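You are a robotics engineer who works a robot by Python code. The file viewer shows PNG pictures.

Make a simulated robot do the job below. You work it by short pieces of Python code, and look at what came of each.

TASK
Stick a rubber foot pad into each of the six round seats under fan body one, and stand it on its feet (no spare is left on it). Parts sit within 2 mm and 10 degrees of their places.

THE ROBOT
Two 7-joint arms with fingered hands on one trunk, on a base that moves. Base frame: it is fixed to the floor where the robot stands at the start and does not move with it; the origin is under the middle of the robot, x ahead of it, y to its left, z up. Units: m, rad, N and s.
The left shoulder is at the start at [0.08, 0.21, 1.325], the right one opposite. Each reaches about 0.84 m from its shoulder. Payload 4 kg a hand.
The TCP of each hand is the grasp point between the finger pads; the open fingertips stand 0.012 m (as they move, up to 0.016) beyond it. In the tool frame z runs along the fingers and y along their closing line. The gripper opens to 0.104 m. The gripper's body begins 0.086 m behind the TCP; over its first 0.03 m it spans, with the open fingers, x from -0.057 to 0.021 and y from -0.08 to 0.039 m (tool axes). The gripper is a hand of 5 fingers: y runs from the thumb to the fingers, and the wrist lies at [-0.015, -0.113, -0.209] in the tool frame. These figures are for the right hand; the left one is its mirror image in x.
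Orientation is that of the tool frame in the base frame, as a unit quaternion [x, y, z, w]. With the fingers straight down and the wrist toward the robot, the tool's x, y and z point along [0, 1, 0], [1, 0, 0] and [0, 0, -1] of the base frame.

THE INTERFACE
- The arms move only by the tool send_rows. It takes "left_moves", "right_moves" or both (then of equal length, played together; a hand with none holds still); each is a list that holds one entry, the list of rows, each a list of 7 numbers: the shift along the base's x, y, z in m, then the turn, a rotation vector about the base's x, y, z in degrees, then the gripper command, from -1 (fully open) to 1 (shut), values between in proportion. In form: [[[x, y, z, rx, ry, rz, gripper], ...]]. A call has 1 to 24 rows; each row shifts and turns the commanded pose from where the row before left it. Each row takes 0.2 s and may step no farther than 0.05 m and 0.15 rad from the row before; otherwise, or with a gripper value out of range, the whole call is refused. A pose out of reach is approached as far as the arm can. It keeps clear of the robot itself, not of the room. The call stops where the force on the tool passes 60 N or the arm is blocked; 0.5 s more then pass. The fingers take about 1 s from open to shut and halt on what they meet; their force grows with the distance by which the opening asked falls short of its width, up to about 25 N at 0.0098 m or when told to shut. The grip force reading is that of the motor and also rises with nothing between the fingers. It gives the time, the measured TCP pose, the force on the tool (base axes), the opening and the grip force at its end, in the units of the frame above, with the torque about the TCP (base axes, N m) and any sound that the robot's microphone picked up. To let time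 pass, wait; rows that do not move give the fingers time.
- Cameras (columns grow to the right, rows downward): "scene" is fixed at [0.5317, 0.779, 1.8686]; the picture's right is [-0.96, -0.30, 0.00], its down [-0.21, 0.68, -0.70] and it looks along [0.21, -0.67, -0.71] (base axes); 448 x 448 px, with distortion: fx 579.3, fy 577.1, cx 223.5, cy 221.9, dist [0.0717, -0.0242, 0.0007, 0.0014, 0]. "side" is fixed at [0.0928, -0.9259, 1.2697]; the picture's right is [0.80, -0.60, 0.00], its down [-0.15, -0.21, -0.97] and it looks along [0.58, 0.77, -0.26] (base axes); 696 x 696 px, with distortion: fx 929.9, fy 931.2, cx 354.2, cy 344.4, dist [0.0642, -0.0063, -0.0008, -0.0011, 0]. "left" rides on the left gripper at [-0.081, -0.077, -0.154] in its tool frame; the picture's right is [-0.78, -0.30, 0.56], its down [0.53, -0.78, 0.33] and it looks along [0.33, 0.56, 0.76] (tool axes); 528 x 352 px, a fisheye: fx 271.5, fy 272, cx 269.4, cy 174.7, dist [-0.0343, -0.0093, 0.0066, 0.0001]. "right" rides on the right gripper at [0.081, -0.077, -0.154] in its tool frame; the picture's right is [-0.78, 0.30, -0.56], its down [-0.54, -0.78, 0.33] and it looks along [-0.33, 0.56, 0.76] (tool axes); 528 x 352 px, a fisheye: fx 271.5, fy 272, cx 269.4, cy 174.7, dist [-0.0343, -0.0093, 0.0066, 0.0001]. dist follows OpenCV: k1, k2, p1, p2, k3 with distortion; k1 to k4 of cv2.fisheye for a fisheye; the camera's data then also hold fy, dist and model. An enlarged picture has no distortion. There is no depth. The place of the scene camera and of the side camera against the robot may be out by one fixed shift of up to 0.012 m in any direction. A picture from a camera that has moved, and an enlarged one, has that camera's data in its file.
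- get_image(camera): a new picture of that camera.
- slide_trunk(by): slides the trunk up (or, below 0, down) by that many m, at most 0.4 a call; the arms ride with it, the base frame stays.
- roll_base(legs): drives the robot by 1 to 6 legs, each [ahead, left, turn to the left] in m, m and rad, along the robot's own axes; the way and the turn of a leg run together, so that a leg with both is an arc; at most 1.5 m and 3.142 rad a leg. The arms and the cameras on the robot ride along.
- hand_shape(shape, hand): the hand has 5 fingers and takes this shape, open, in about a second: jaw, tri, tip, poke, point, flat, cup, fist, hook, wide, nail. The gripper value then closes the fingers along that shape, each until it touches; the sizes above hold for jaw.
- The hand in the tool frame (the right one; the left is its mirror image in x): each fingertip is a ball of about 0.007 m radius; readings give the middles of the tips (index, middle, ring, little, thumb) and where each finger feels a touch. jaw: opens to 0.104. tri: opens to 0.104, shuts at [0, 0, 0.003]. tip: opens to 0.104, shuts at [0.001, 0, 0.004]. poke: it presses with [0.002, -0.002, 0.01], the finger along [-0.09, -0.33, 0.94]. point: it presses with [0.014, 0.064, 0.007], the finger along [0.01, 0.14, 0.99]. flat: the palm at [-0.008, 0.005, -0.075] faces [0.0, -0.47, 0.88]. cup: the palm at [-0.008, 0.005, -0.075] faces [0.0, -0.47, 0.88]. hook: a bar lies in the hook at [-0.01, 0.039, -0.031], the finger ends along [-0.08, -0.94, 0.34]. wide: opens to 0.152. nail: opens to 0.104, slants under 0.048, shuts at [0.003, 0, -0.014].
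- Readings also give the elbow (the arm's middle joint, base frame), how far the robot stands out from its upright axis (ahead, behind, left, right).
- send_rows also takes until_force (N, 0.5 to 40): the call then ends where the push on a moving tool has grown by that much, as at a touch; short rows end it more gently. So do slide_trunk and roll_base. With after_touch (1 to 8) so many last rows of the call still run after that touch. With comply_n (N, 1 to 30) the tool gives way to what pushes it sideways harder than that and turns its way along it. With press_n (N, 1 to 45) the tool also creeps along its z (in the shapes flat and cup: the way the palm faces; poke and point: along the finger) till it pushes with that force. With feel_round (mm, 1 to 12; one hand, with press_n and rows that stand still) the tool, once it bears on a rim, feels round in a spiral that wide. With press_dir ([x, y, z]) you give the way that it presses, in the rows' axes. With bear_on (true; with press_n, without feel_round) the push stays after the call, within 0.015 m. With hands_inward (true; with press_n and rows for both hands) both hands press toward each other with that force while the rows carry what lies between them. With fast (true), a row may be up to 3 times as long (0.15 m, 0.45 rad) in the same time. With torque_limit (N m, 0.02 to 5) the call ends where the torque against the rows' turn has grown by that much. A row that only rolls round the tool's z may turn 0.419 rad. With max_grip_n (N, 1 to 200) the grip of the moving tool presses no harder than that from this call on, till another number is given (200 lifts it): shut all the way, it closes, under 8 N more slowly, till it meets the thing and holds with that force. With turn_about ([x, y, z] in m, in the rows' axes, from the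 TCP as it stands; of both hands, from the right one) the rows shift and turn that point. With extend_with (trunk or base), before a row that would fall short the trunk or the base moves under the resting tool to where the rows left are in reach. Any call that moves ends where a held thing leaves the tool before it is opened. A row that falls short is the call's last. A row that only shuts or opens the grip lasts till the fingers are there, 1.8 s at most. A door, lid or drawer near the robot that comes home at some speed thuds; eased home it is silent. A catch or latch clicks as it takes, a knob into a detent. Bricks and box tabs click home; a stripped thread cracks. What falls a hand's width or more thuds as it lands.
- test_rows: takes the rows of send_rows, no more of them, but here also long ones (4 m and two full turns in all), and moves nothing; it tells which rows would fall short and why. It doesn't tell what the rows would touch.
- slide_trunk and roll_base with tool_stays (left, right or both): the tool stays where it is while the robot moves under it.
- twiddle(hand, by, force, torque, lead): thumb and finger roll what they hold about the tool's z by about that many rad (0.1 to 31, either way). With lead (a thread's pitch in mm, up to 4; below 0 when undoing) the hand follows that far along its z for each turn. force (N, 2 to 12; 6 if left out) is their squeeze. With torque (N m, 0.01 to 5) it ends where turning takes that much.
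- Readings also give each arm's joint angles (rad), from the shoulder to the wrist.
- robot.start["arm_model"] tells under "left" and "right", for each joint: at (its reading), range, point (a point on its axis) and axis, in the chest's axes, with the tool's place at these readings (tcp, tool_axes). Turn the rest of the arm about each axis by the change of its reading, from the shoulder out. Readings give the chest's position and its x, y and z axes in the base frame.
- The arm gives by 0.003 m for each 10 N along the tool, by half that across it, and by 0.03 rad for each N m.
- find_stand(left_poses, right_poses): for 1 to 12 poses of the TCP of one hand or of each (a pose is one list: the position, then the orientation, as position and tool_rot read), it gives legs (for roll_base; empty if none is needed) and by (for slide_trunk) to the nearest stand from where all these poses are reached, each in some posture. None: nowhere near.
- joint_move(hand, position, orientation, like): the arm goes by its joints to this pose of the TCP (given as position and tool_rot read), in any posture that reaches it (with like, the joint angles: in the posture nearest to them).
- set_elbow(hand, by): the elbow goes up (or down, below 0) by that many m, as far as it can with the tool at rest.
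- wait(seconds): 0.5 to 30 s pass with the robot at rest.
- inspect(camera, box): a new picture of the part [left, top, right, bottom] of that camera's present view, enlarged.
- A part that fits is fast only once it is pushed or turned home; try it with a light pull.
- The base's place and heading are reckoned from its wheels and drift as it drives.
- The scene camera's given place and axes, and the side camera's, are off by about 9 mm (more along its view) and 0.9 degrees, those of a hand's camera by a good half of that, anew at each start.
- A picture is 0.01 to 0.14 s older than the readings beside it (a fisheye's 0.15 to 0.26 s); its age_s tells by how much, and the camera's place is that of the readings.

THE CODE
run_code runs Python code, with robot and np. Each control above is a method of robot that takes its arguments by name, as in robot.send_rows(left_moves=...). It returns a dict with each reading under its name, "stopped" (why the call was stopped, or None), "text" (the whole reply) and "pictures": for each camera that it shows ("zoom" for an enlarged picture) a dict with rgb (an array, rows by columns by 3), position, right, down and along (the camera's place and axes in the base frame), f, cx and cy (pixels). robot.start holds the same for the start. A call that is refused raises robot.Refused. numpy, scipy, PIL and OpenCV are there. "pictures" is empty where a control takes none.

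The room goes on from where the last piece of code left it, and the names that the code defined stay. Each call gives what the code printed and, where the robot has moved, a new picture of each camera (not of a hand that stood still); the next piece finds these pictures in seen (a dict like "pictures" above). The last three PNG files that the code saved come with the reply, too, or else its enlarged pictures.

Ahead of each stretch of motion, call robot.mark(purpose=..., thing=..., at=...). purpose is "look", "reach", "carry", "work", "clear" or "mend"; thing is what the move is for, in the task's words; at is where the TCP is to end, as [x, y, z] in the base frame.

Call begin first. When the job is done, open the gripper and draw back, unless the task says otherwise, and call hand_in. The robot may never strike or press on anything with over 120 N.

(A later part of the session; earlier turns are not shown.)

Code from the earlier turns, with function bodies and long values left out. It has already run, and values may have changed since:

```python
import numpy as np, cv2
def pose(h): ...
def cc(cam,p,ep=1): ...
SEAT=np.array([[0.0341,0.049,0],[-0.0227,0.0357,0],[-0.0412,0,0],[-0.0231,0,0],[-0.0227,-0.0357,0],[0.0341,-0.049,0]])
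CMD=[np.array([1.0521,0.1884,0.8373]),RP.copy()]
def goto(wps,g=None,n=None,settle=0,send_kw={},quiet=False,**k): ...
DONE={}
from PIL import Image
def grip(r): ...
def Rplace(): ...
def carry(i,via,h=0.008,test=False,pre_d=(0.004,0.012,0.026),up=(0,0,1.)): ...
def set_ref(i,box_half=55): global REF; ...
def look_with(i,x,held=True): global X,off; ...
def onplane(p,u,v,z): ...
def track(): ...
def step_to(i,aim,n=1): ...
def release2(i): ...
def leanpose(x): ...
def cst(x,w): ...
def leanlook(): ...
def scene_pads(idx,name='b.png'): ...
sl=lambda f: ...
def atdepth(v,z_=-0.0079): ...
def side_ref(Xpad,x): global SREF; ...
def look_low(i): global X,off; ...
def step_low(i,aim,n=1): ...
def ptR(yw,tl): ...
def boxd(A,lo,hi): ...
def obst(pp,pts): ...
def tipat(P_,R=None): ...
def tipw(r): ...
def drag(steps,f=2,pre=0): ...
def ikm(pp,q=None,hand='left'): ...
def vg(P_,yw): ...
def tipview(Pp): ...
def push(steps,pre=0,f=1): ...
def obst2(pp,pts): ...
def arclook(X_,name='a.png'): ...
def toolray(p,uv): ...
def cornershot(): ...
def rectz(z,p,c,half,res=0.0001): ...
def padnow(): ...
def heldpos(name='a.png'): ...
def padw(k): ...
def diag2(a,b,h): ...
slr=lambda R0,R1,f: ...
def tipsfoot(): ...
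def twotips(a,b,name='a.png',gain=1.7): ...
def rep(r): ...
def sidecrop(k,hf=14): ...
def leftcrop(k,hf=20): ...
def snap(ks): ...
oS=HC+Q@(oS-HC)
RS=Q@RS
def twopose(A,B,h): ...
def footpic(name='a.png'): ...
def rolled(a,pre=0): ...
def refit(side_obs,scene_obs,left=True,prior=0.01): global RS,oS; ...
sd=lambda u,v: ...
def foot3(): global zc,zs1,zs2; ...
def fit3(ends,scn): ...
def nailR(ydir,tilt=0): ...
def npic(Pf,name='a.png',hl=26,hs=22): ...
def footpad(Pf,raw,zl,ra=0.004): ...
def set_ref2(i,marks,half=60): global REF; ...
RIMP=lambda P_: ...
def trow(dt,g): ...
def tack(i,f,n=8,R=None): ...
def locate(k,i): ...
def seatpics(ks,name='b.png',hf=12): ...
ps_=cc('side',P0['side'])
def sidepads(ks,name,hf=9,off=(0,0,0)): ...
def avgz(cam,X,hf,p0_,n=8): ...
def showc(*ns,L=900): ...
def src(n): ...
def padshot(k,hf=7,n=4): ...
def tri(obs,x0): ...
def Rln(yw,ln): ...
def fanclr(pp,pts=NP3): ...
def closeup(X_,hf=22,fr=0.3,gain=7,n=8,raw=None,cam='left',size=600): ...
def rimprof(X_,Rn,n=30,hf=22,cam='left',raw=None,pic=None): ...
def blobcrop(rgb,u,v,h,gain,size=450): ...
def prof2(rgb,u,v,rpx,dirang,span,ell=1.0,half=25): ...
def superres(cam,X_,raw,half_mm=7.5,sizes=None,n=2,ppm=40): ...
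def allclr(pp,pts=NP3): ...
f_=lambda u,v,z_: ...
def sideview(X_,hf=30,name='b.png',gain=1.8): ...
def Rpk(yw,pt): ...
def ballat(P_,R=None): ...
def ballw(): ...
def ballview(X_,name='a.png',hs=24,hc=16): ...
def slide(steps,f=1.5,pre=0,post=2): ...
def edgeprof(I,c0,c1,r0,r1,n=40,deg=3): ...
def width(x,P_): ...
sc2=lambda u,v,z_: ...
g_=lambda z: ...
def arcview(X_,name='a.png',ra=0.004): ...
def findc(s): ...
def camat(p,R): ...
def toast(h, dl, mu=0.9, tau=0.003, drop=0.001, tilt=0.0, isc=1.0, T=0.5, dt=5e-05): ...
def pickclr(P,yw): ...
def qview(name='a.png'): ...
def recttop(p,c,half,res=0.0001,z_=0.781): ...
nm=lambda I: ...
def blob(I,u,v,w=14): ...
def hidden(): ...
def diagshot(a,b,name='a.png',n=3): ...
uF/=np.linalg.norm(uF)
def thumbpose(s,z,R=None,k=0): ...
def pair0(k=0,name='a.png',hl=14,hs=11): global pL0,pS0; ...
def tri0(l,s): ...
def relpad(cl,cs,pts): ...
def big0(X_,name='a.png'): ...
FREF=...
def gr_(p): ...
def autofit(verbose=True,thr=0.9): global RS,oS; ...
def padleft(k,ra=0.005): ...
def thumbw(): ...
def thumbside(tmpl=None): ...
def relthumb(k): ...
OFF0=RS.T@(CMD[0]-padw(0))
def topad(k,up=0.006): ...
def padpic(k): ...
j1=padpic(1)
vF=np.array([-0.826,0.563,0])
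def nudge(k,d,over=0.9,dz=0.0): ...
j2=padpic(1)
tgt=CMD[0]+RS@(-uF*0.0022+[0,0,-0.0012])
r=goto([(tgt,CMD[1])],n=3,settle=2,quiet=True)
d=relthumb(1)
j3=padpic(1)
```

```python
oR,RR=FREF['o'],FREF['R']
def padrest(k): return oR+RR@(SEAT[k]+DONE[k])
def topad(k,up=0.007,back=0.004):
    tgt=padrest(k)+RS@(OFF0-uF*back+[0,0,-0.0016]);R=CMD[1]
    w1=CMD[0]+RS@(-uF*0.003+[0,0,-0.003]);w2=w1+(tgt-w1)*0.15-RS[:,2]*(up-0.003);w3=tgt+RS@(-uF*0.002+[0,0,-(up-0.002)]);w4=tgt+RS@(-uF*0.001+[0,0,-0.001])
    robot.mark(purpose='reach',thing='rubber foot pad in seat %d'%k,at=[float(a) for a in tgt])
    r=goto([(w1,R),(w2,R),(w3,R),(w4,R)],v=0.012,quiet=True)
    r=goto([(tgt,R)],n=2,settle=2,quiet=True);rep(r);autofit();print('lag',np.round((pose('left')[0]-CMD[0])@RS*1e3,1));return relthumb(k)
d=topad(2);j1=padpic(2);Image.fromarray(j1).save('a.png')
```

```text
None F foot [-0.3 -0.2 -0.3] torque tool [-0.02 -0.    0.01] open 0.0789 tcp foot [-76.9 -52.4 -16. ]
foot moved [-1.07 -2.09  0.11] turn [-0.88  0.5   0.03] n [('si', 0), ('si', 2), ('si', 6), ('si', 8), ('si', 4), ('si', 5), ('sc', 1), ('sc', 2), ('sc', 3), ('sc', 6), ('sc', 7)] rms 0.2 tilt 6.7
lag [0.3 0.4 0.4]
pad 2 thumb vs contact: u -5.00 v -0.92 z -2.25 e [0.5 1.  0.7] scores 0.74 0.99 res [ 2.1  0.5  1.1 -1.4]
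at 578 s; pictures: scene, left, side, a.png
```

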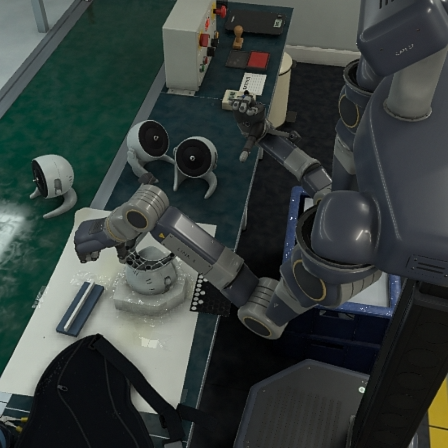

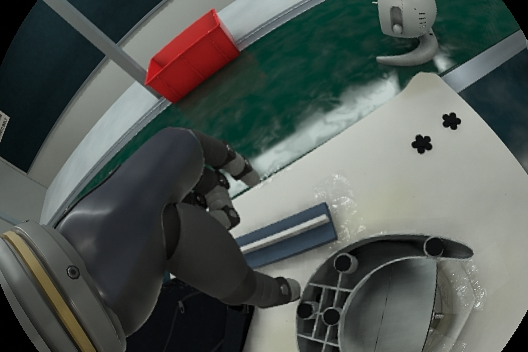

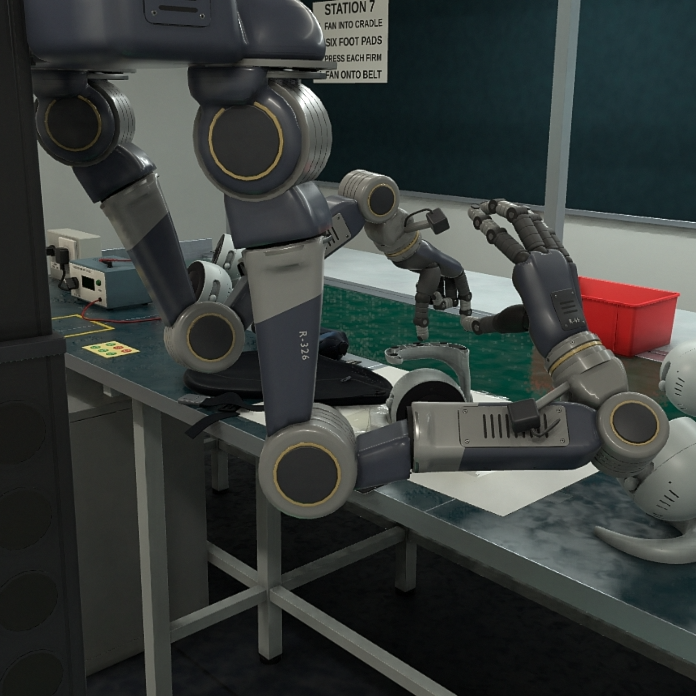

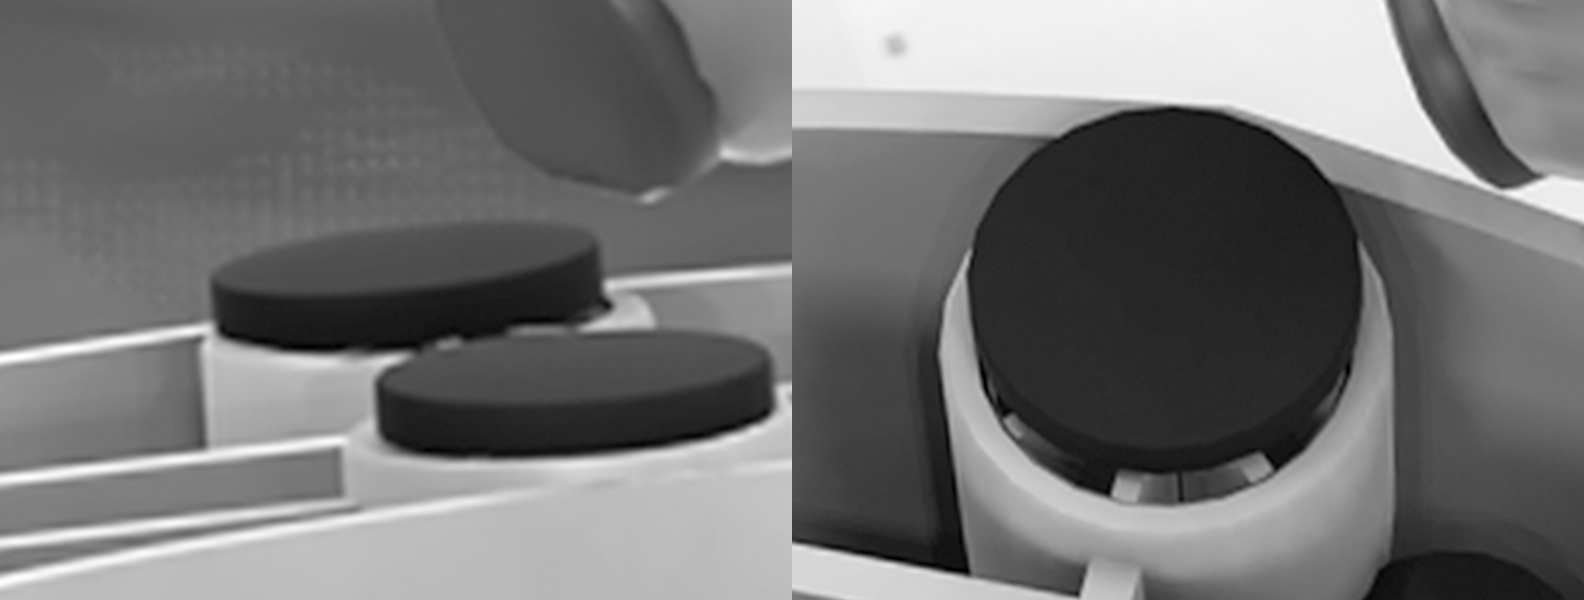

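```python
def stepby(dm,n=3):
    tgt=CMD[0]+RS@np.array(dm)*1e-3
    r=goto([(tgt,CMD[1])],n=n,settle=1,quiet=True);rep(r);o_=oS.copy();autofit();print('lag',np.round((pose('left')[0]-CMD[0])@RS*1e3,1))
robot.mark(purpose='work',thing='rubber foot pad in seat 2 (try whether it is fast)',at=[float(a) for a in CMD[0]+RS@(-d+uF*0.8)*1e-3])
stepby(uF*2.6+vF*0.5+[0,0,1.8]);d=relthumb(2);j2=padpic(2);Image.fromarray(np.vstack([j1,j2])).save('a.png')
```

```text
None F foot [ 0.5 -0.1 -0. ] torque tool [-0.04 -0.   -0.01] open 0.0789 tcp foot [-73.9 -47.7 -15.9]
foot moved [ 0.01  0.   -0.  ] turn [ 0. -0.  0.] n [('si', 0), ('si', 2), ('si', 6), ('si', 8), ('si', 4), ('si', 5), ('sc', 1), ('sc', 3), ('sc', 6), ('sc', 7)] rms 0.21 tilt 6.7
lag [1.  0.3 0.3]
pad 2 thumb vs contact: u -2.66 v -0.75 z -0.72 e [-0.1  0.7  0.6] scores 0.72 0.98 res [ 1.2  0.3  0.6 -0.8]
at 579 s; pictures: scene, side, a.png
```

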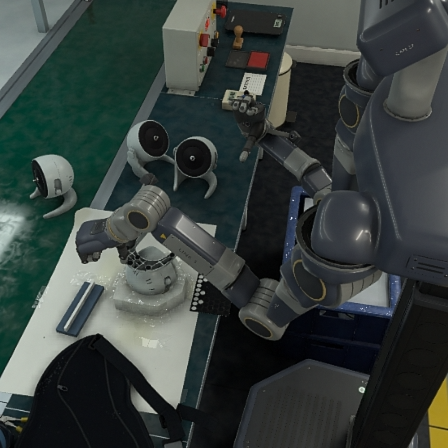

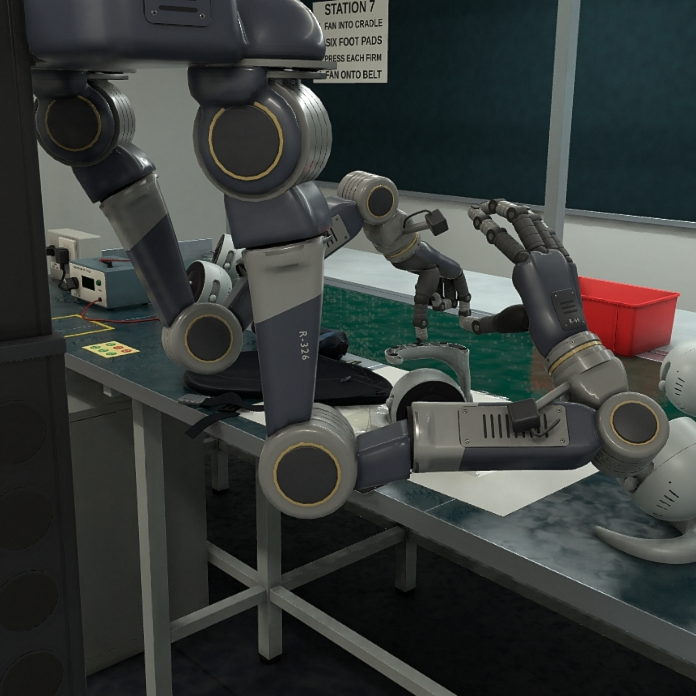

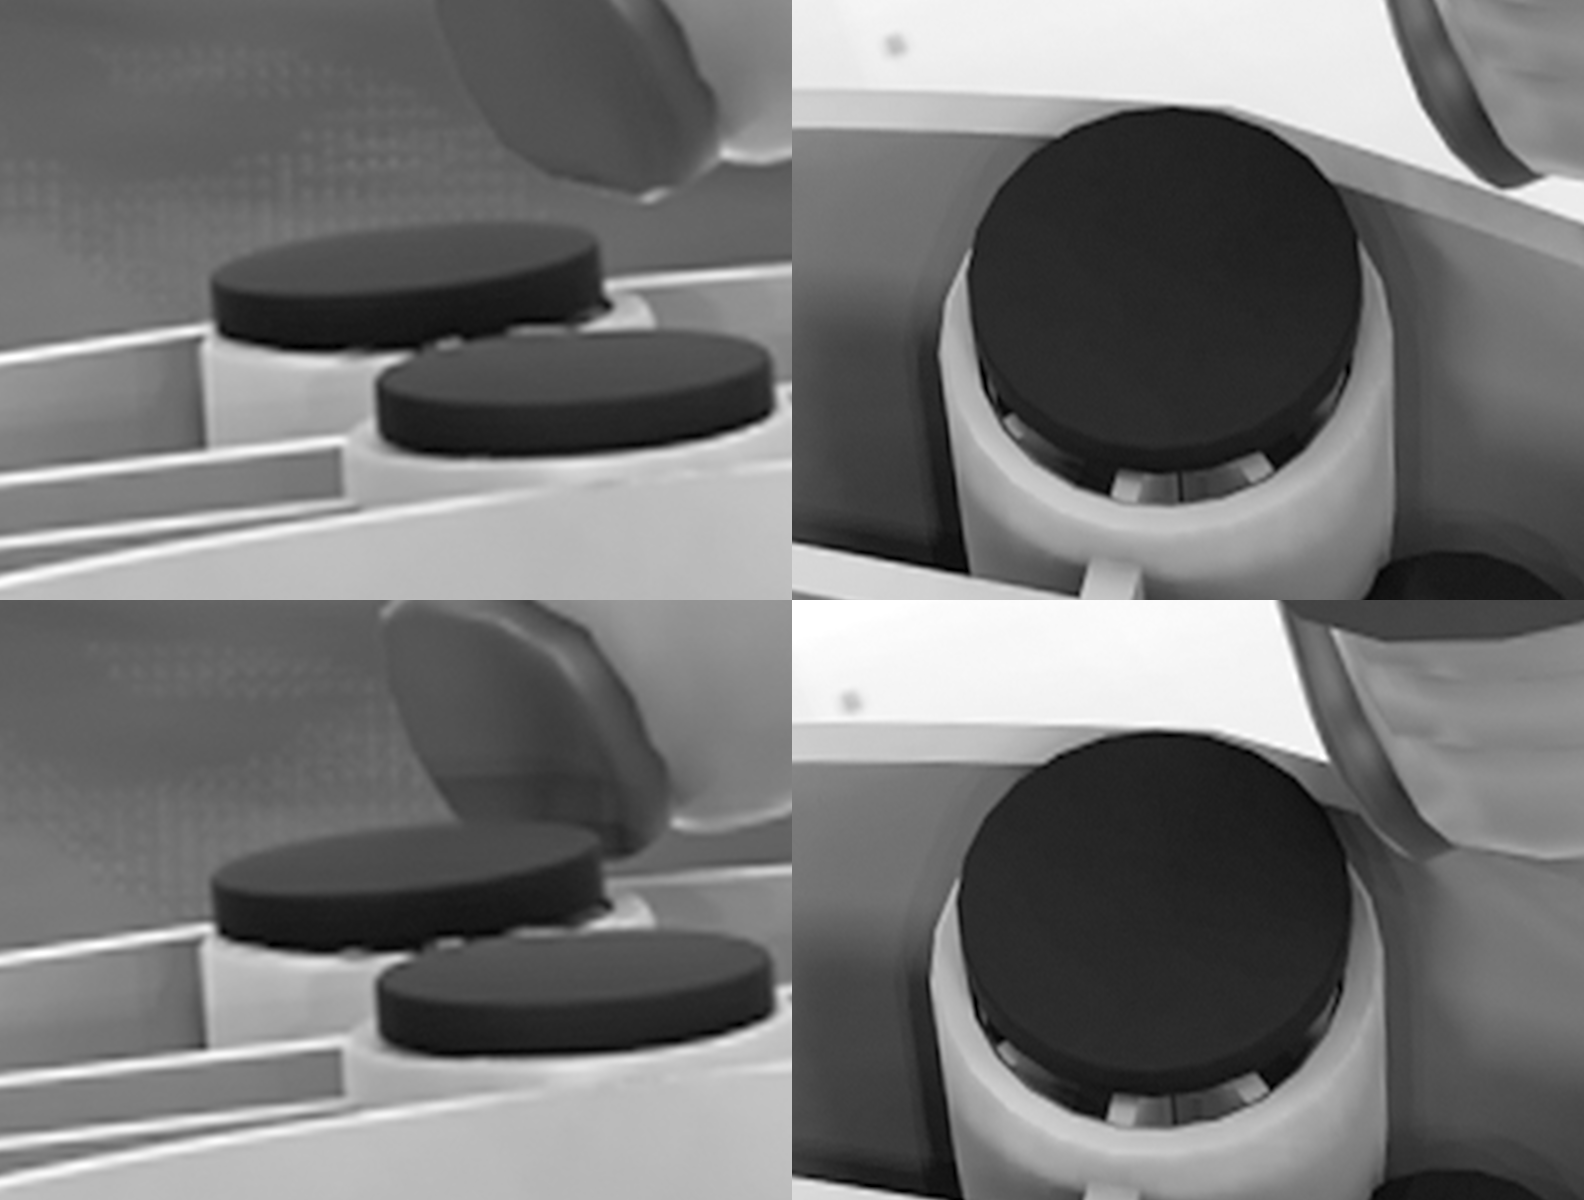

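```python
stepby(uF*3.1+vF*0.3+[0,0,0.5],n=4);d=relthumb(2);j3=padpic(2);Image.fromarray(np.vstack([j2,j3])).save('a.png')
```

```text
None F foot [-0.5 -0.6 -0.4] torque tool [ 0.1  -0.03  0.01] open 0.0789 tcp foot [-72.7 -45.8 -15.3]
  touch foot [-41.3  -4.1  -1.8]
foot moved [ 0.15  0.27 -0.  ] turn [ 0.11 -0.06 -0.  ] n [('si', 0), ('si', 2), ('si', 6), ('si', 8), ('si', 4), ('si', 5), ('sc', 1), ('sc', 3), ('sc', 6), ('sc', 7)] rms 0.22 tilt 6.7
lag [ 0.7 -0.6  0.3]
pad 2 thumb vs contact: u 0.17 v 1.10 z -0.46 e [0.1 0.7 0.1] scores 0.59 0.99 res [-3.8 -0.8 -1.9  2.7]
at 580 s; pictures: scene, side, a.png
```

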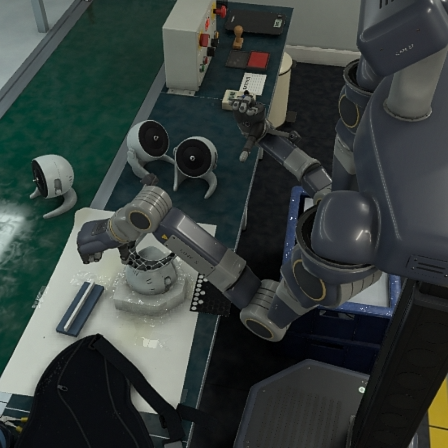

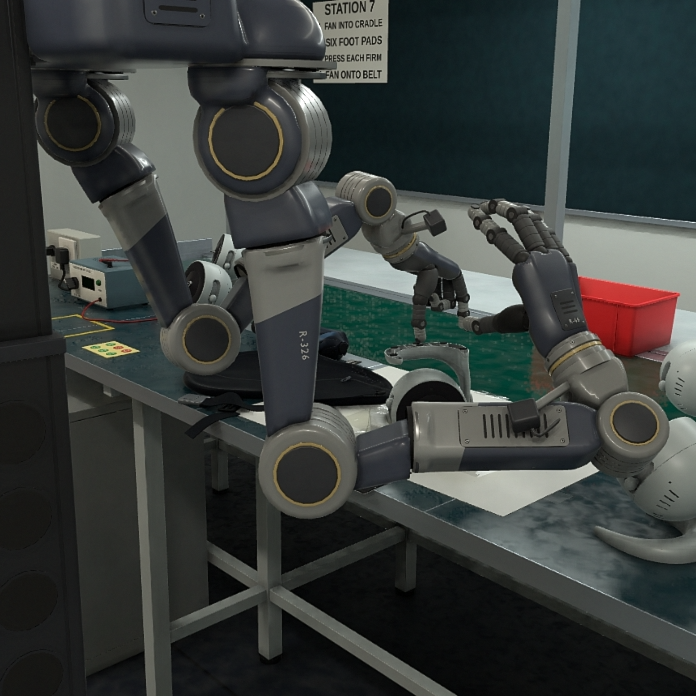

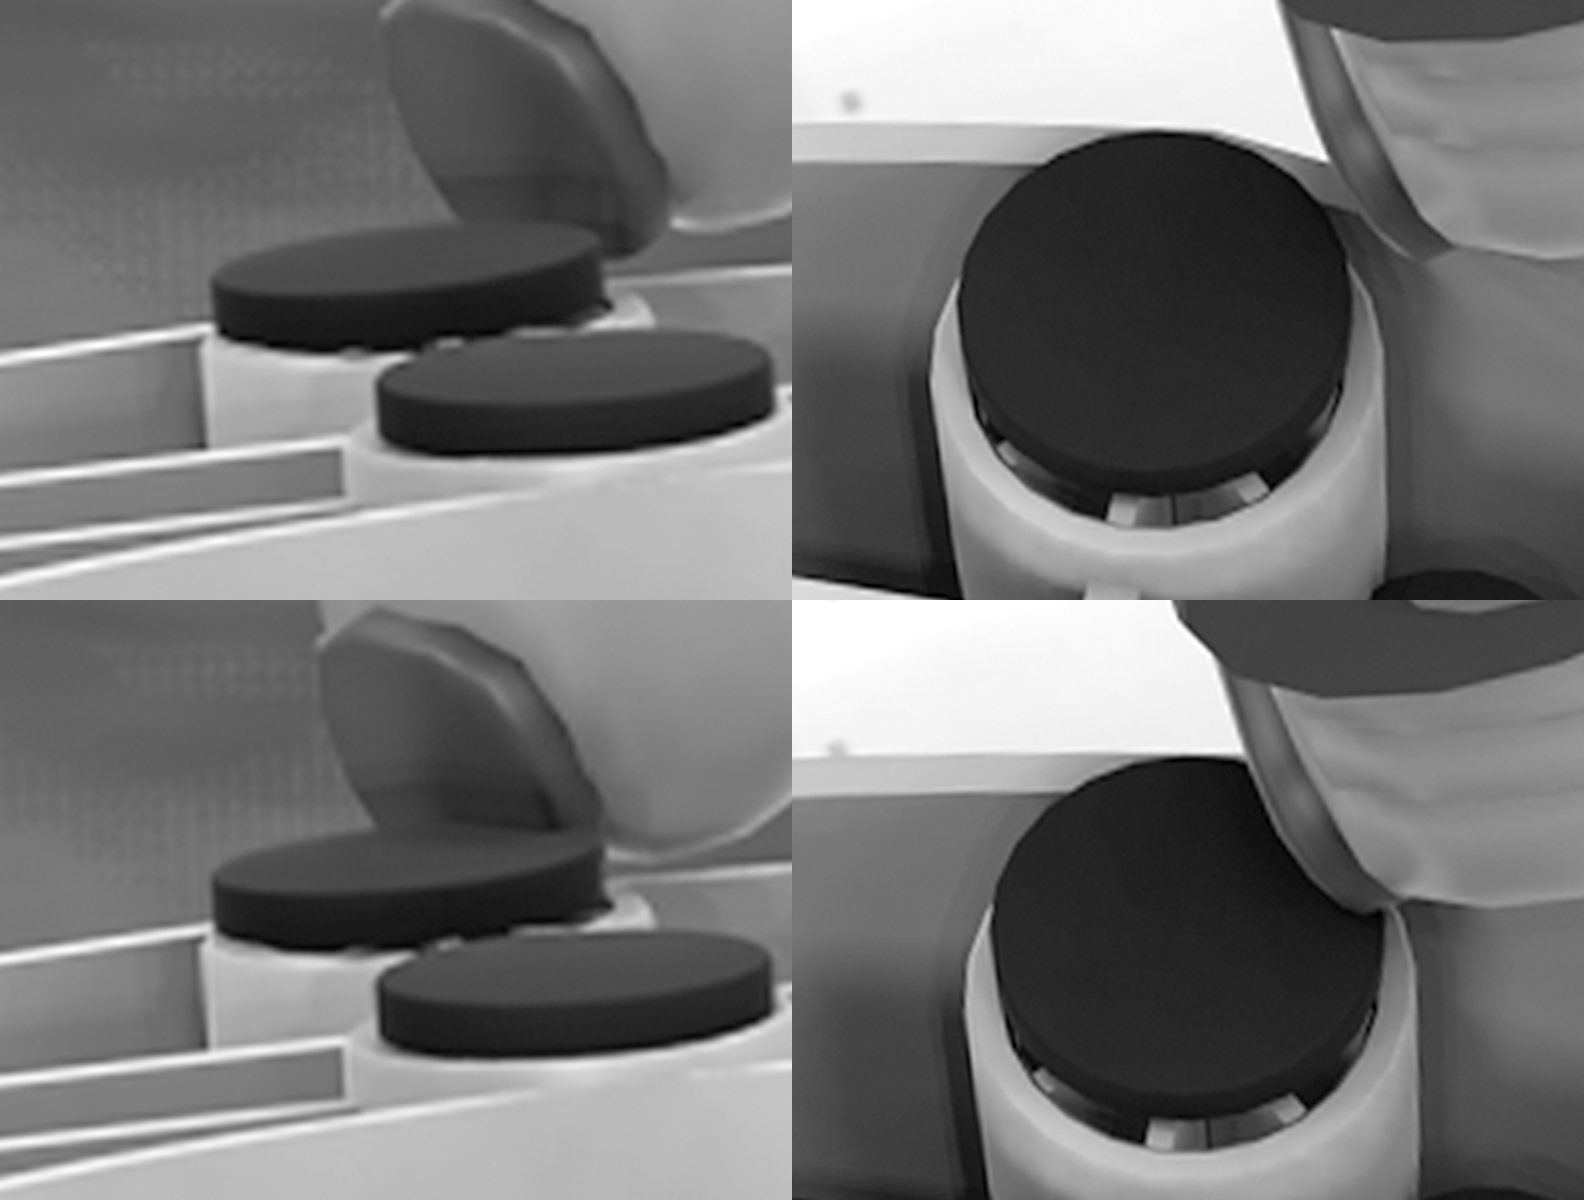

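```python
OFF2=RS.T@(CMD[0]-padw(2));print(OFF2*1e3,OFF0*1e3)
OFF0=OFF2+np.array([0,0,0.0002])-vF*0.0005
autofit(False);oR,RR=oS-RS@np.array([0.00015,0.00027,0]),RS.copy()
def topad(k,up=0.006,back=0.003):
    tgt=padrest(k)+RS@(OFF0-uF*back+[0,0,-0.0008]);R=CMD[1]
    w1=CMD[0]+RS@(-uF*0.002+[0,0,-0.0035]);w2=w1+(tgt-w1)*0.15-RS[:,2]*(up-0.003);w3=tgt+RS@(-uF*0.003+[0,0,-(up-0.002)]);w4=tgt+RS@(-uF*0.002+[0,0,-0.001])
    robot.mark(purpose='reach',thing='rubber foot pad in seat %d'%k,at=[float(a) for a in tgt])
    r=goto([(w1,R),(w2,R),(w3,R),(w4,R)],v=0.01,quiet=True)
    r=goto([(tgt,R)],n=2,settle=1,quiet=True);autofit();rep(r);print('lag',np.round((pose('left')[0]-CMD[0])@RS*1e3,1));return relthumb(k)
d=topad(3);j1=padpic(3);Image.fromarray(j1).save('a.png')
```

```text
[-31.7055 -46.3452 -14.4717] [-32.5077 -48.0364 -13.9851]
foot moved [-0.23 -0.28  0.02] turn [-0.12  0.07 -0.02] n [('si', 0), ('si', 6), ('si', 8), ('si', 4), ('si', 5), ('sc', 1), ('sc', 2), ('sc', 6), ('sc', 7), ('sc', 8)] rms 3.56 tilt 6.7
None F foot [-0.3  0.4  0.2] torque tool [-0.    0.01  0.  ] open 0.0791 tcp foot [-55.8 -48.1 -15. ]
lag [-0.4  0.8  1.3]
pad 3 thumb vs contact: u -2.94 v 0.93 z -1.01 e [ 0.1 -0.3 -0.9] scores 0.9 0.99 res [-4.1 -1.  -2.1  2.8]
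at 582 s; pictures: scene, left, side, a.png
```

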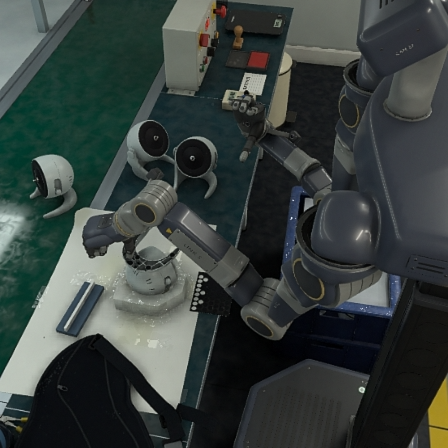

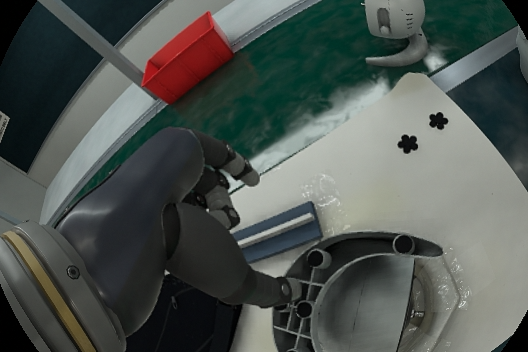

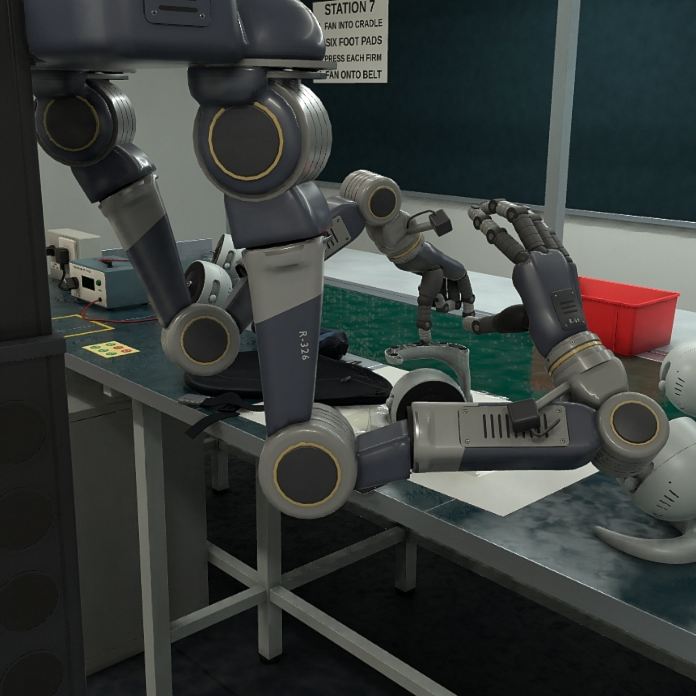

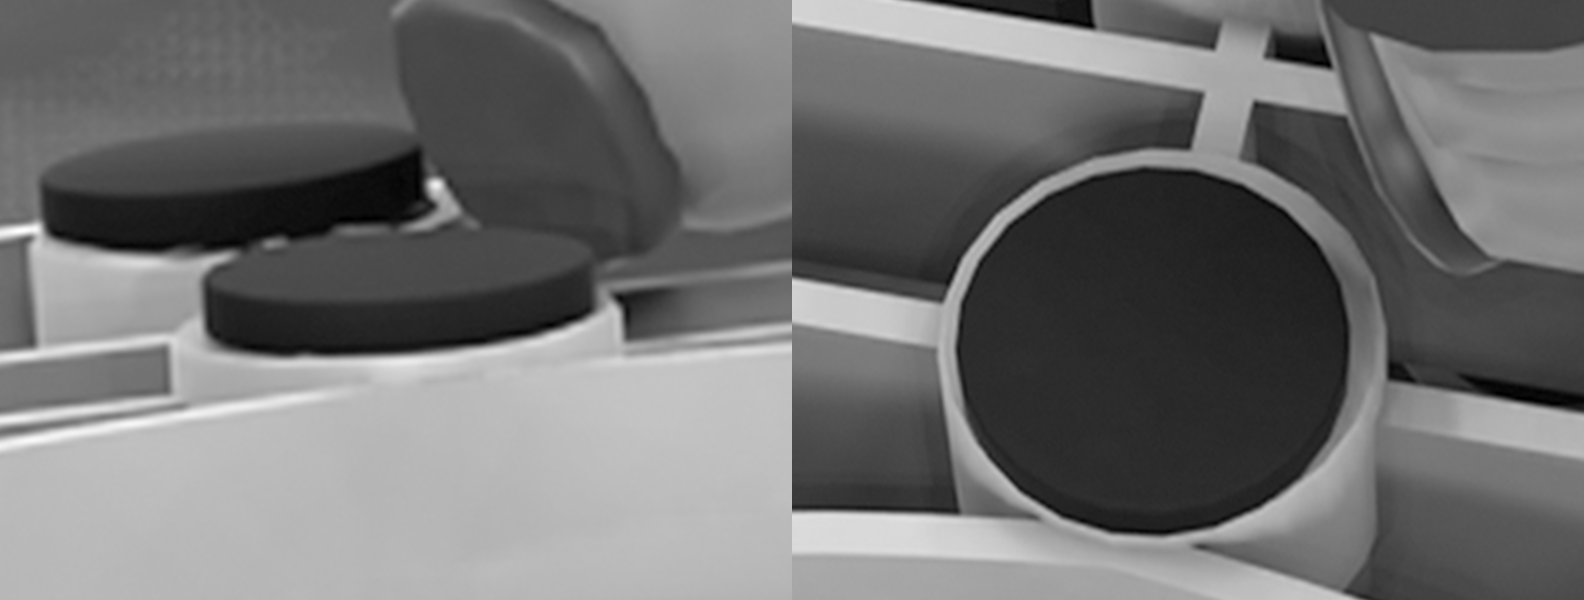

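```python
robot.mark(purpose='work',thing='rubber foot pad in seat 3 (try whether it is fast)',at=[float(a) for a in CMD[0]+RS@uF*0.0033])
def stepby(dm,n=3):
    tgt=CMD[0]+RS@np.array(dm)*1e-3
    r=goto([(tgt,CMD[1])],n=n,settle=1,quiet=True);autofit();rep(r);print('lag',np.round((pose('left')[0]-CMD[0])@RS*1e3,1))
stepby(uF*3.2-vF*0.4+[0,0,0.5],n=4);d=relthumb(3);j2=padpic(3);Image.fromarray(np.vstack([j1,j2])).save('a.png')
```

```text
foot moved [0.02 0.03 0.01] turn [ 0.01 -0.   -0.01] n [('si', 0), ('si', 6), ('si', 8), ('si', 4), ('si', 5), ('sc', 1), ('sc', 2), ('sc', 6), ('sc', 7), ('sc', 8)] rms 0.78 tilt 6.7
None F foot [-0.5 -0.2 -0.5] torque tool [ 0.01 -0.02 -0.01] open 0.075 tcp foot [-53.  -45.3 -13.6]
  touch foot [-22.5  -3.6   0.4]
lag [0.3 1.2 2.1]
pad 3 thumb vs contact: u 0.04 v 0.60 z 0.14 e [-0.2  0.5  0.6] scores 0.82 0.98 res [ 0.7  0.2  0.4 -0.5]
at 583 s; pictures: scene, left, side, a.png
```

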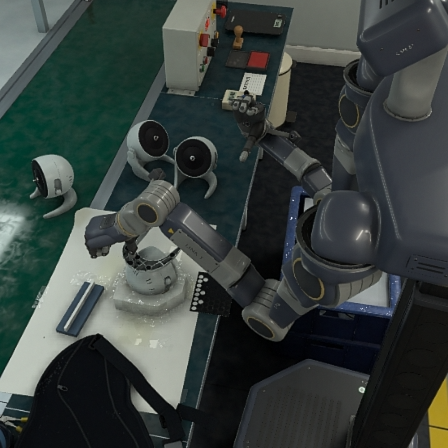

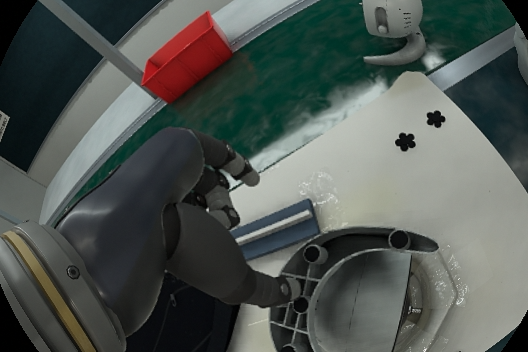

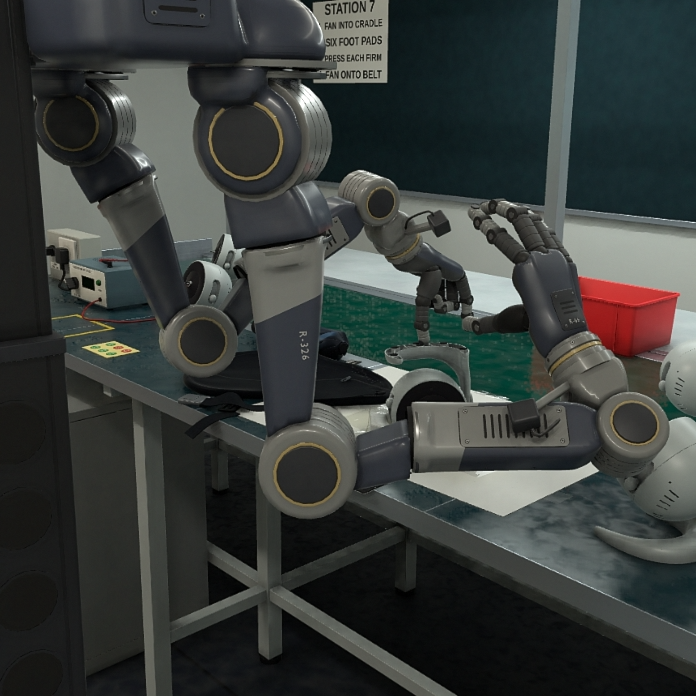

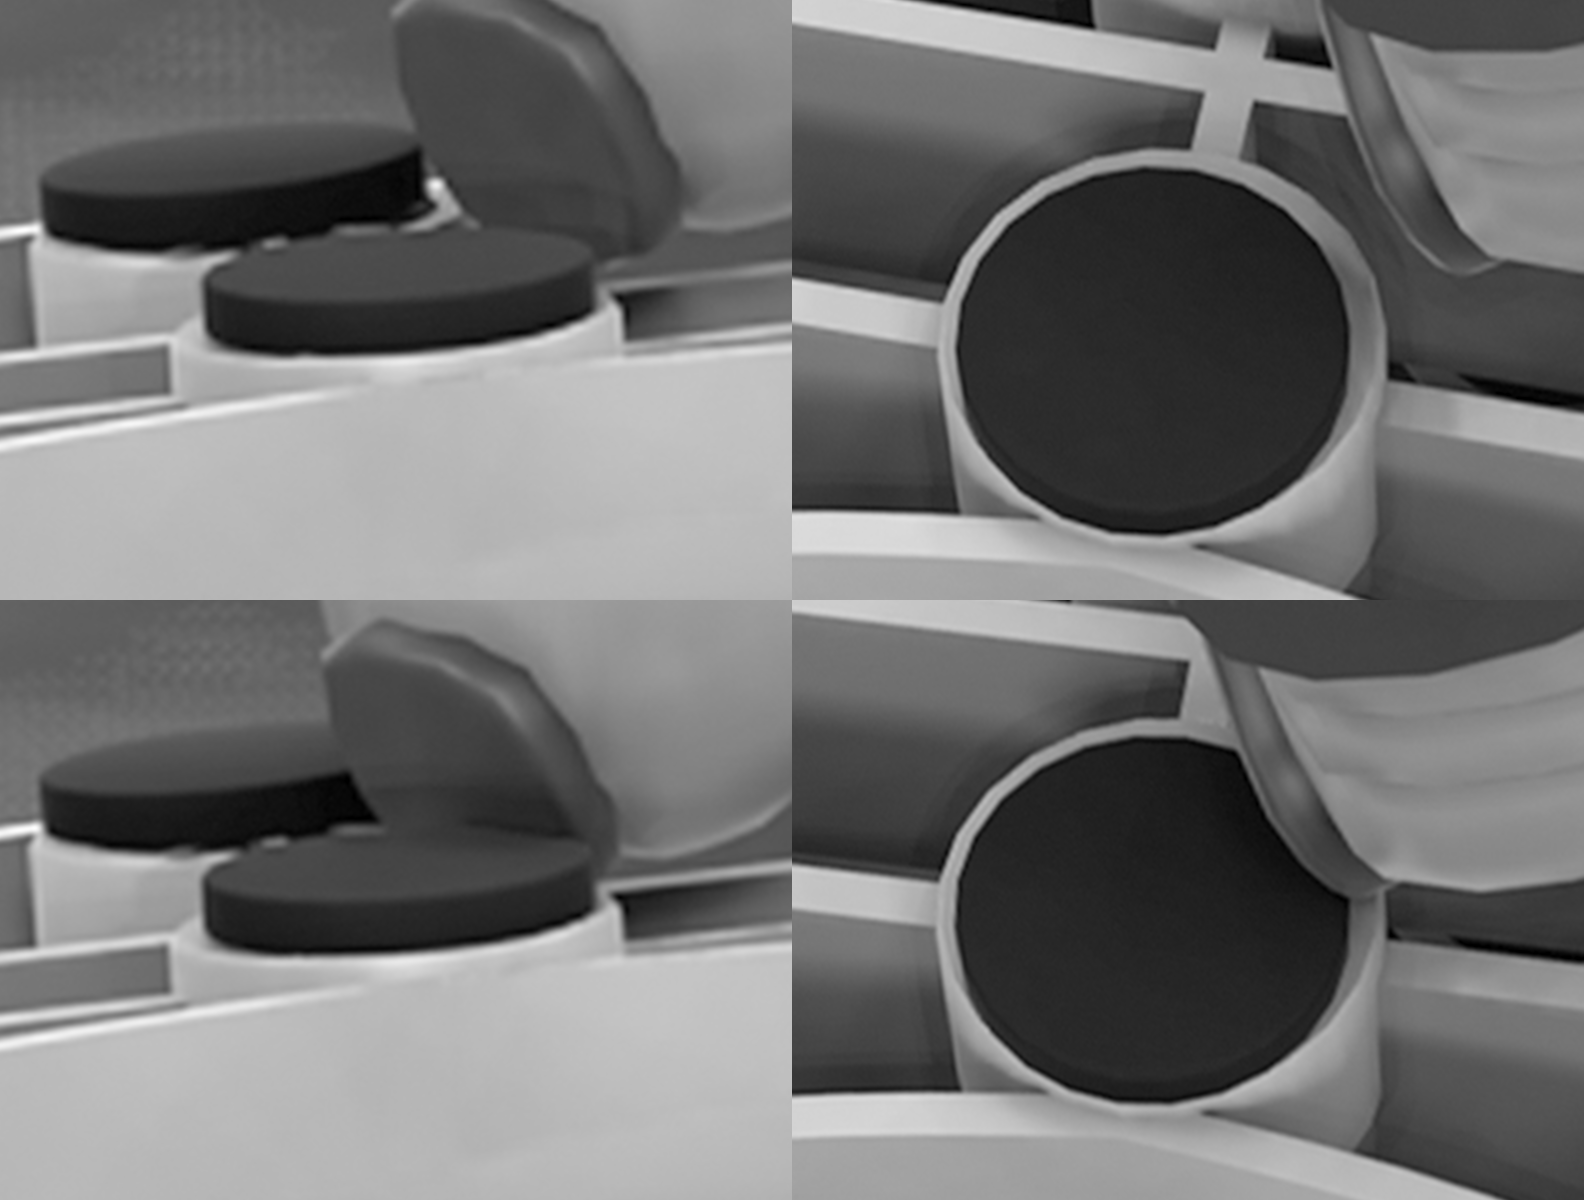

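```python
stepby(uF*0.9+[0,0,-0.6],n=3);d=relthumb(3);j3=padpic(3);Image.fromarray(np.vstack([j2,j3])).save('a.png')
```

```text
foot moved [ 0.57  1.15 -0.07] turn [ 0.48 -0.25  0.06] n [('si', 0), ('si', 6), ('si', 8), ('si', 4), ('si', 5), ('sc', 1), ('sc', 2), ('sc', 6), ('sc', 7), ('sc', 8)] rms 0.35 tilt 6.7
None F foot [-0.9 -0.1 -0.6] torque tool [-0.    0.01  0.  ] open 0.0802 tcp foot [-54.6 -47.  -15.6]
lag [-1.1  0.   0. ]
pad 3 thumb vs contact: u -1.54 v -0.20 z -0.51 e [-0.3  0.7  1.4] scores 0.79 0.98 res [ 0.3  0.   0.1 -0.2]
at 584 s; pictures: scene, left, side, a.png
```

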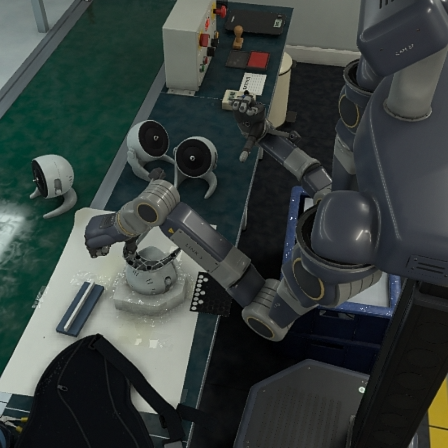

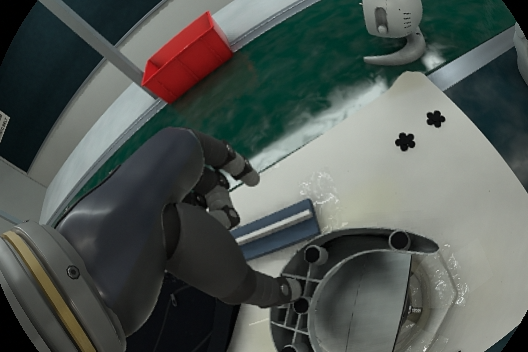

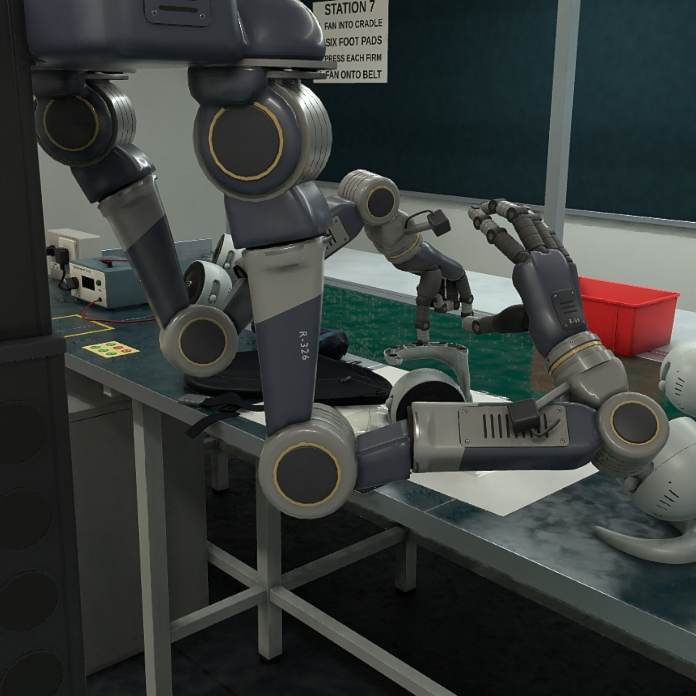

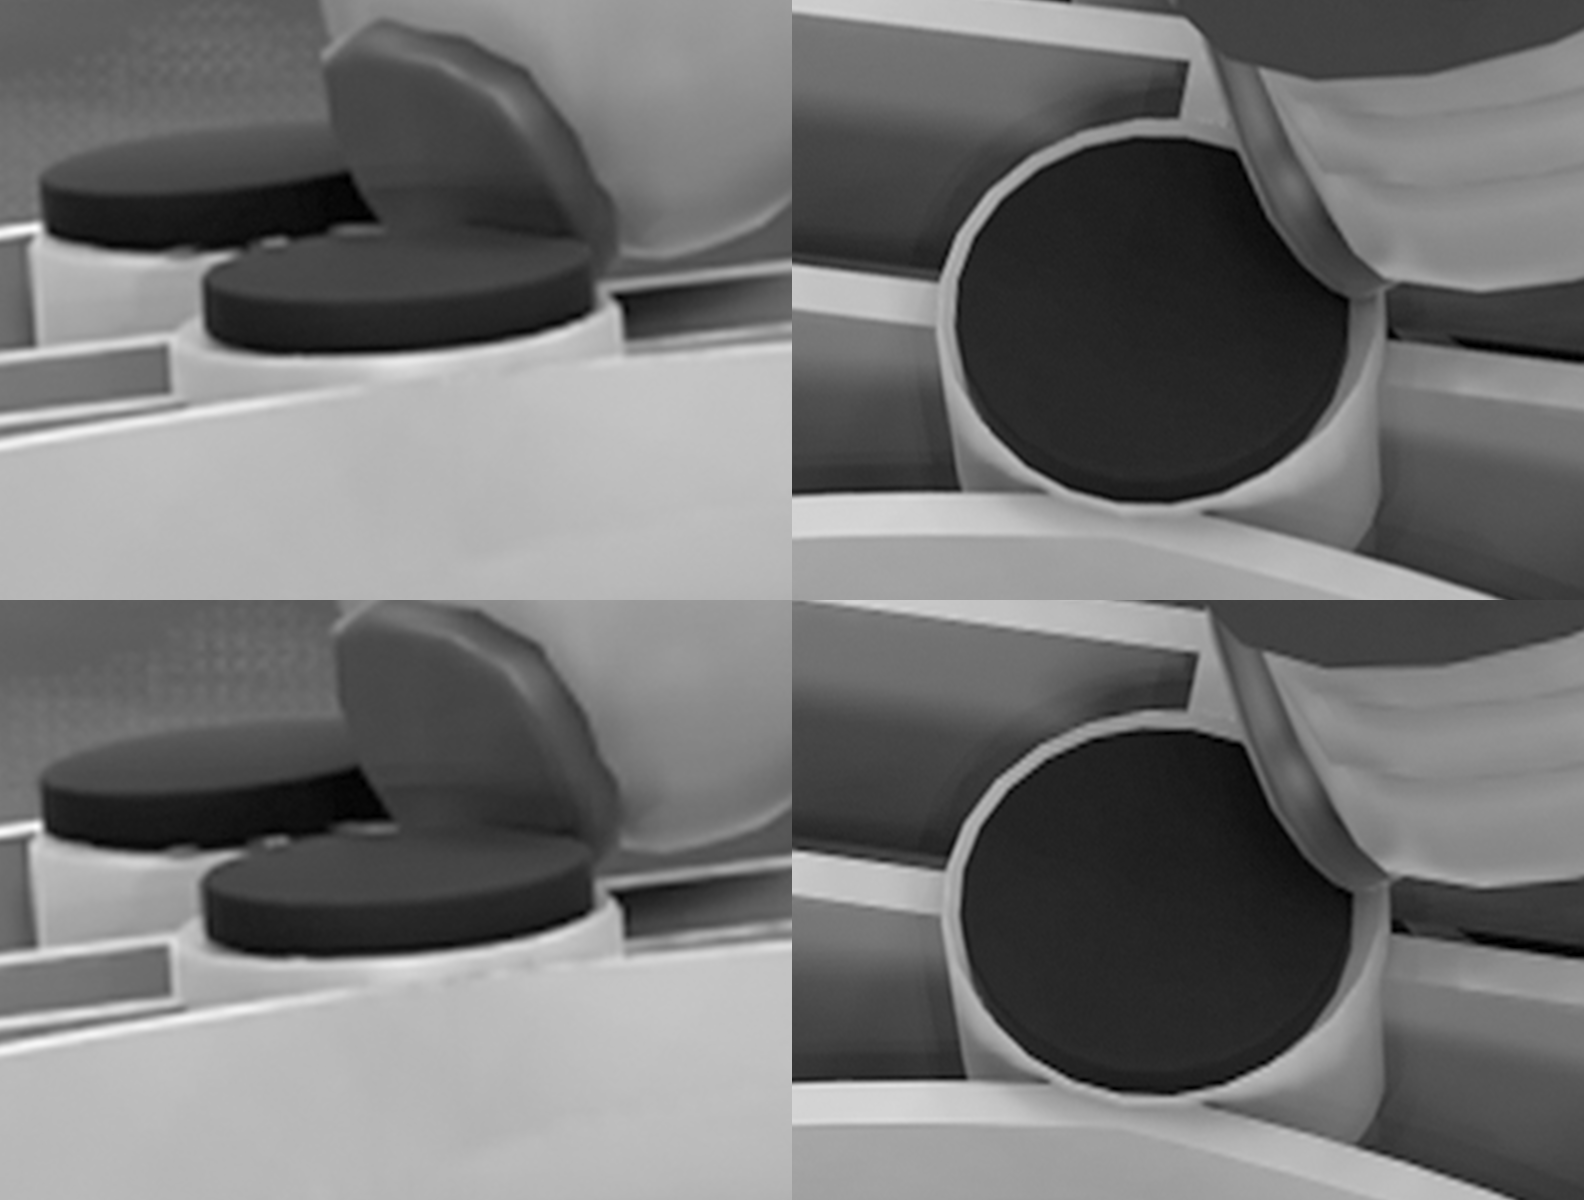

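```python
d=topad(4);j1=padpic(4);Image.fromarray(j1).save('a.png')
```

```text
foot moved [-0.51 -1.16  0.07] turn [-0.49  0.24 -0.1 ] n [('si', 0), ('si', 2), ('si', 6), ('si', 8), ('si', 4), ('si', 5), ('sc', 1), ('sc', 2), ('sc', 3), ('sc', 6), ('sc', 7), ('sc', 8)] rms 0.3 tilt 6.7
None F foot [-0.5  0.8  0.3] torque tool [-0.03 -0.    0.01] open 0.0802 tcp foot [-54.6 -82.7 -14.5]
lag [0.5 1.2 2.2]
pad 4 thumb vs contact: u -5.20 v 2.18 z 0.28 e [-3.9 -0.4  0.7] scores 0.53 0.98 res [ 0.6  0.1  0.3 -0.4]
at 586 s; pictures: scene, left, side, a.png
```

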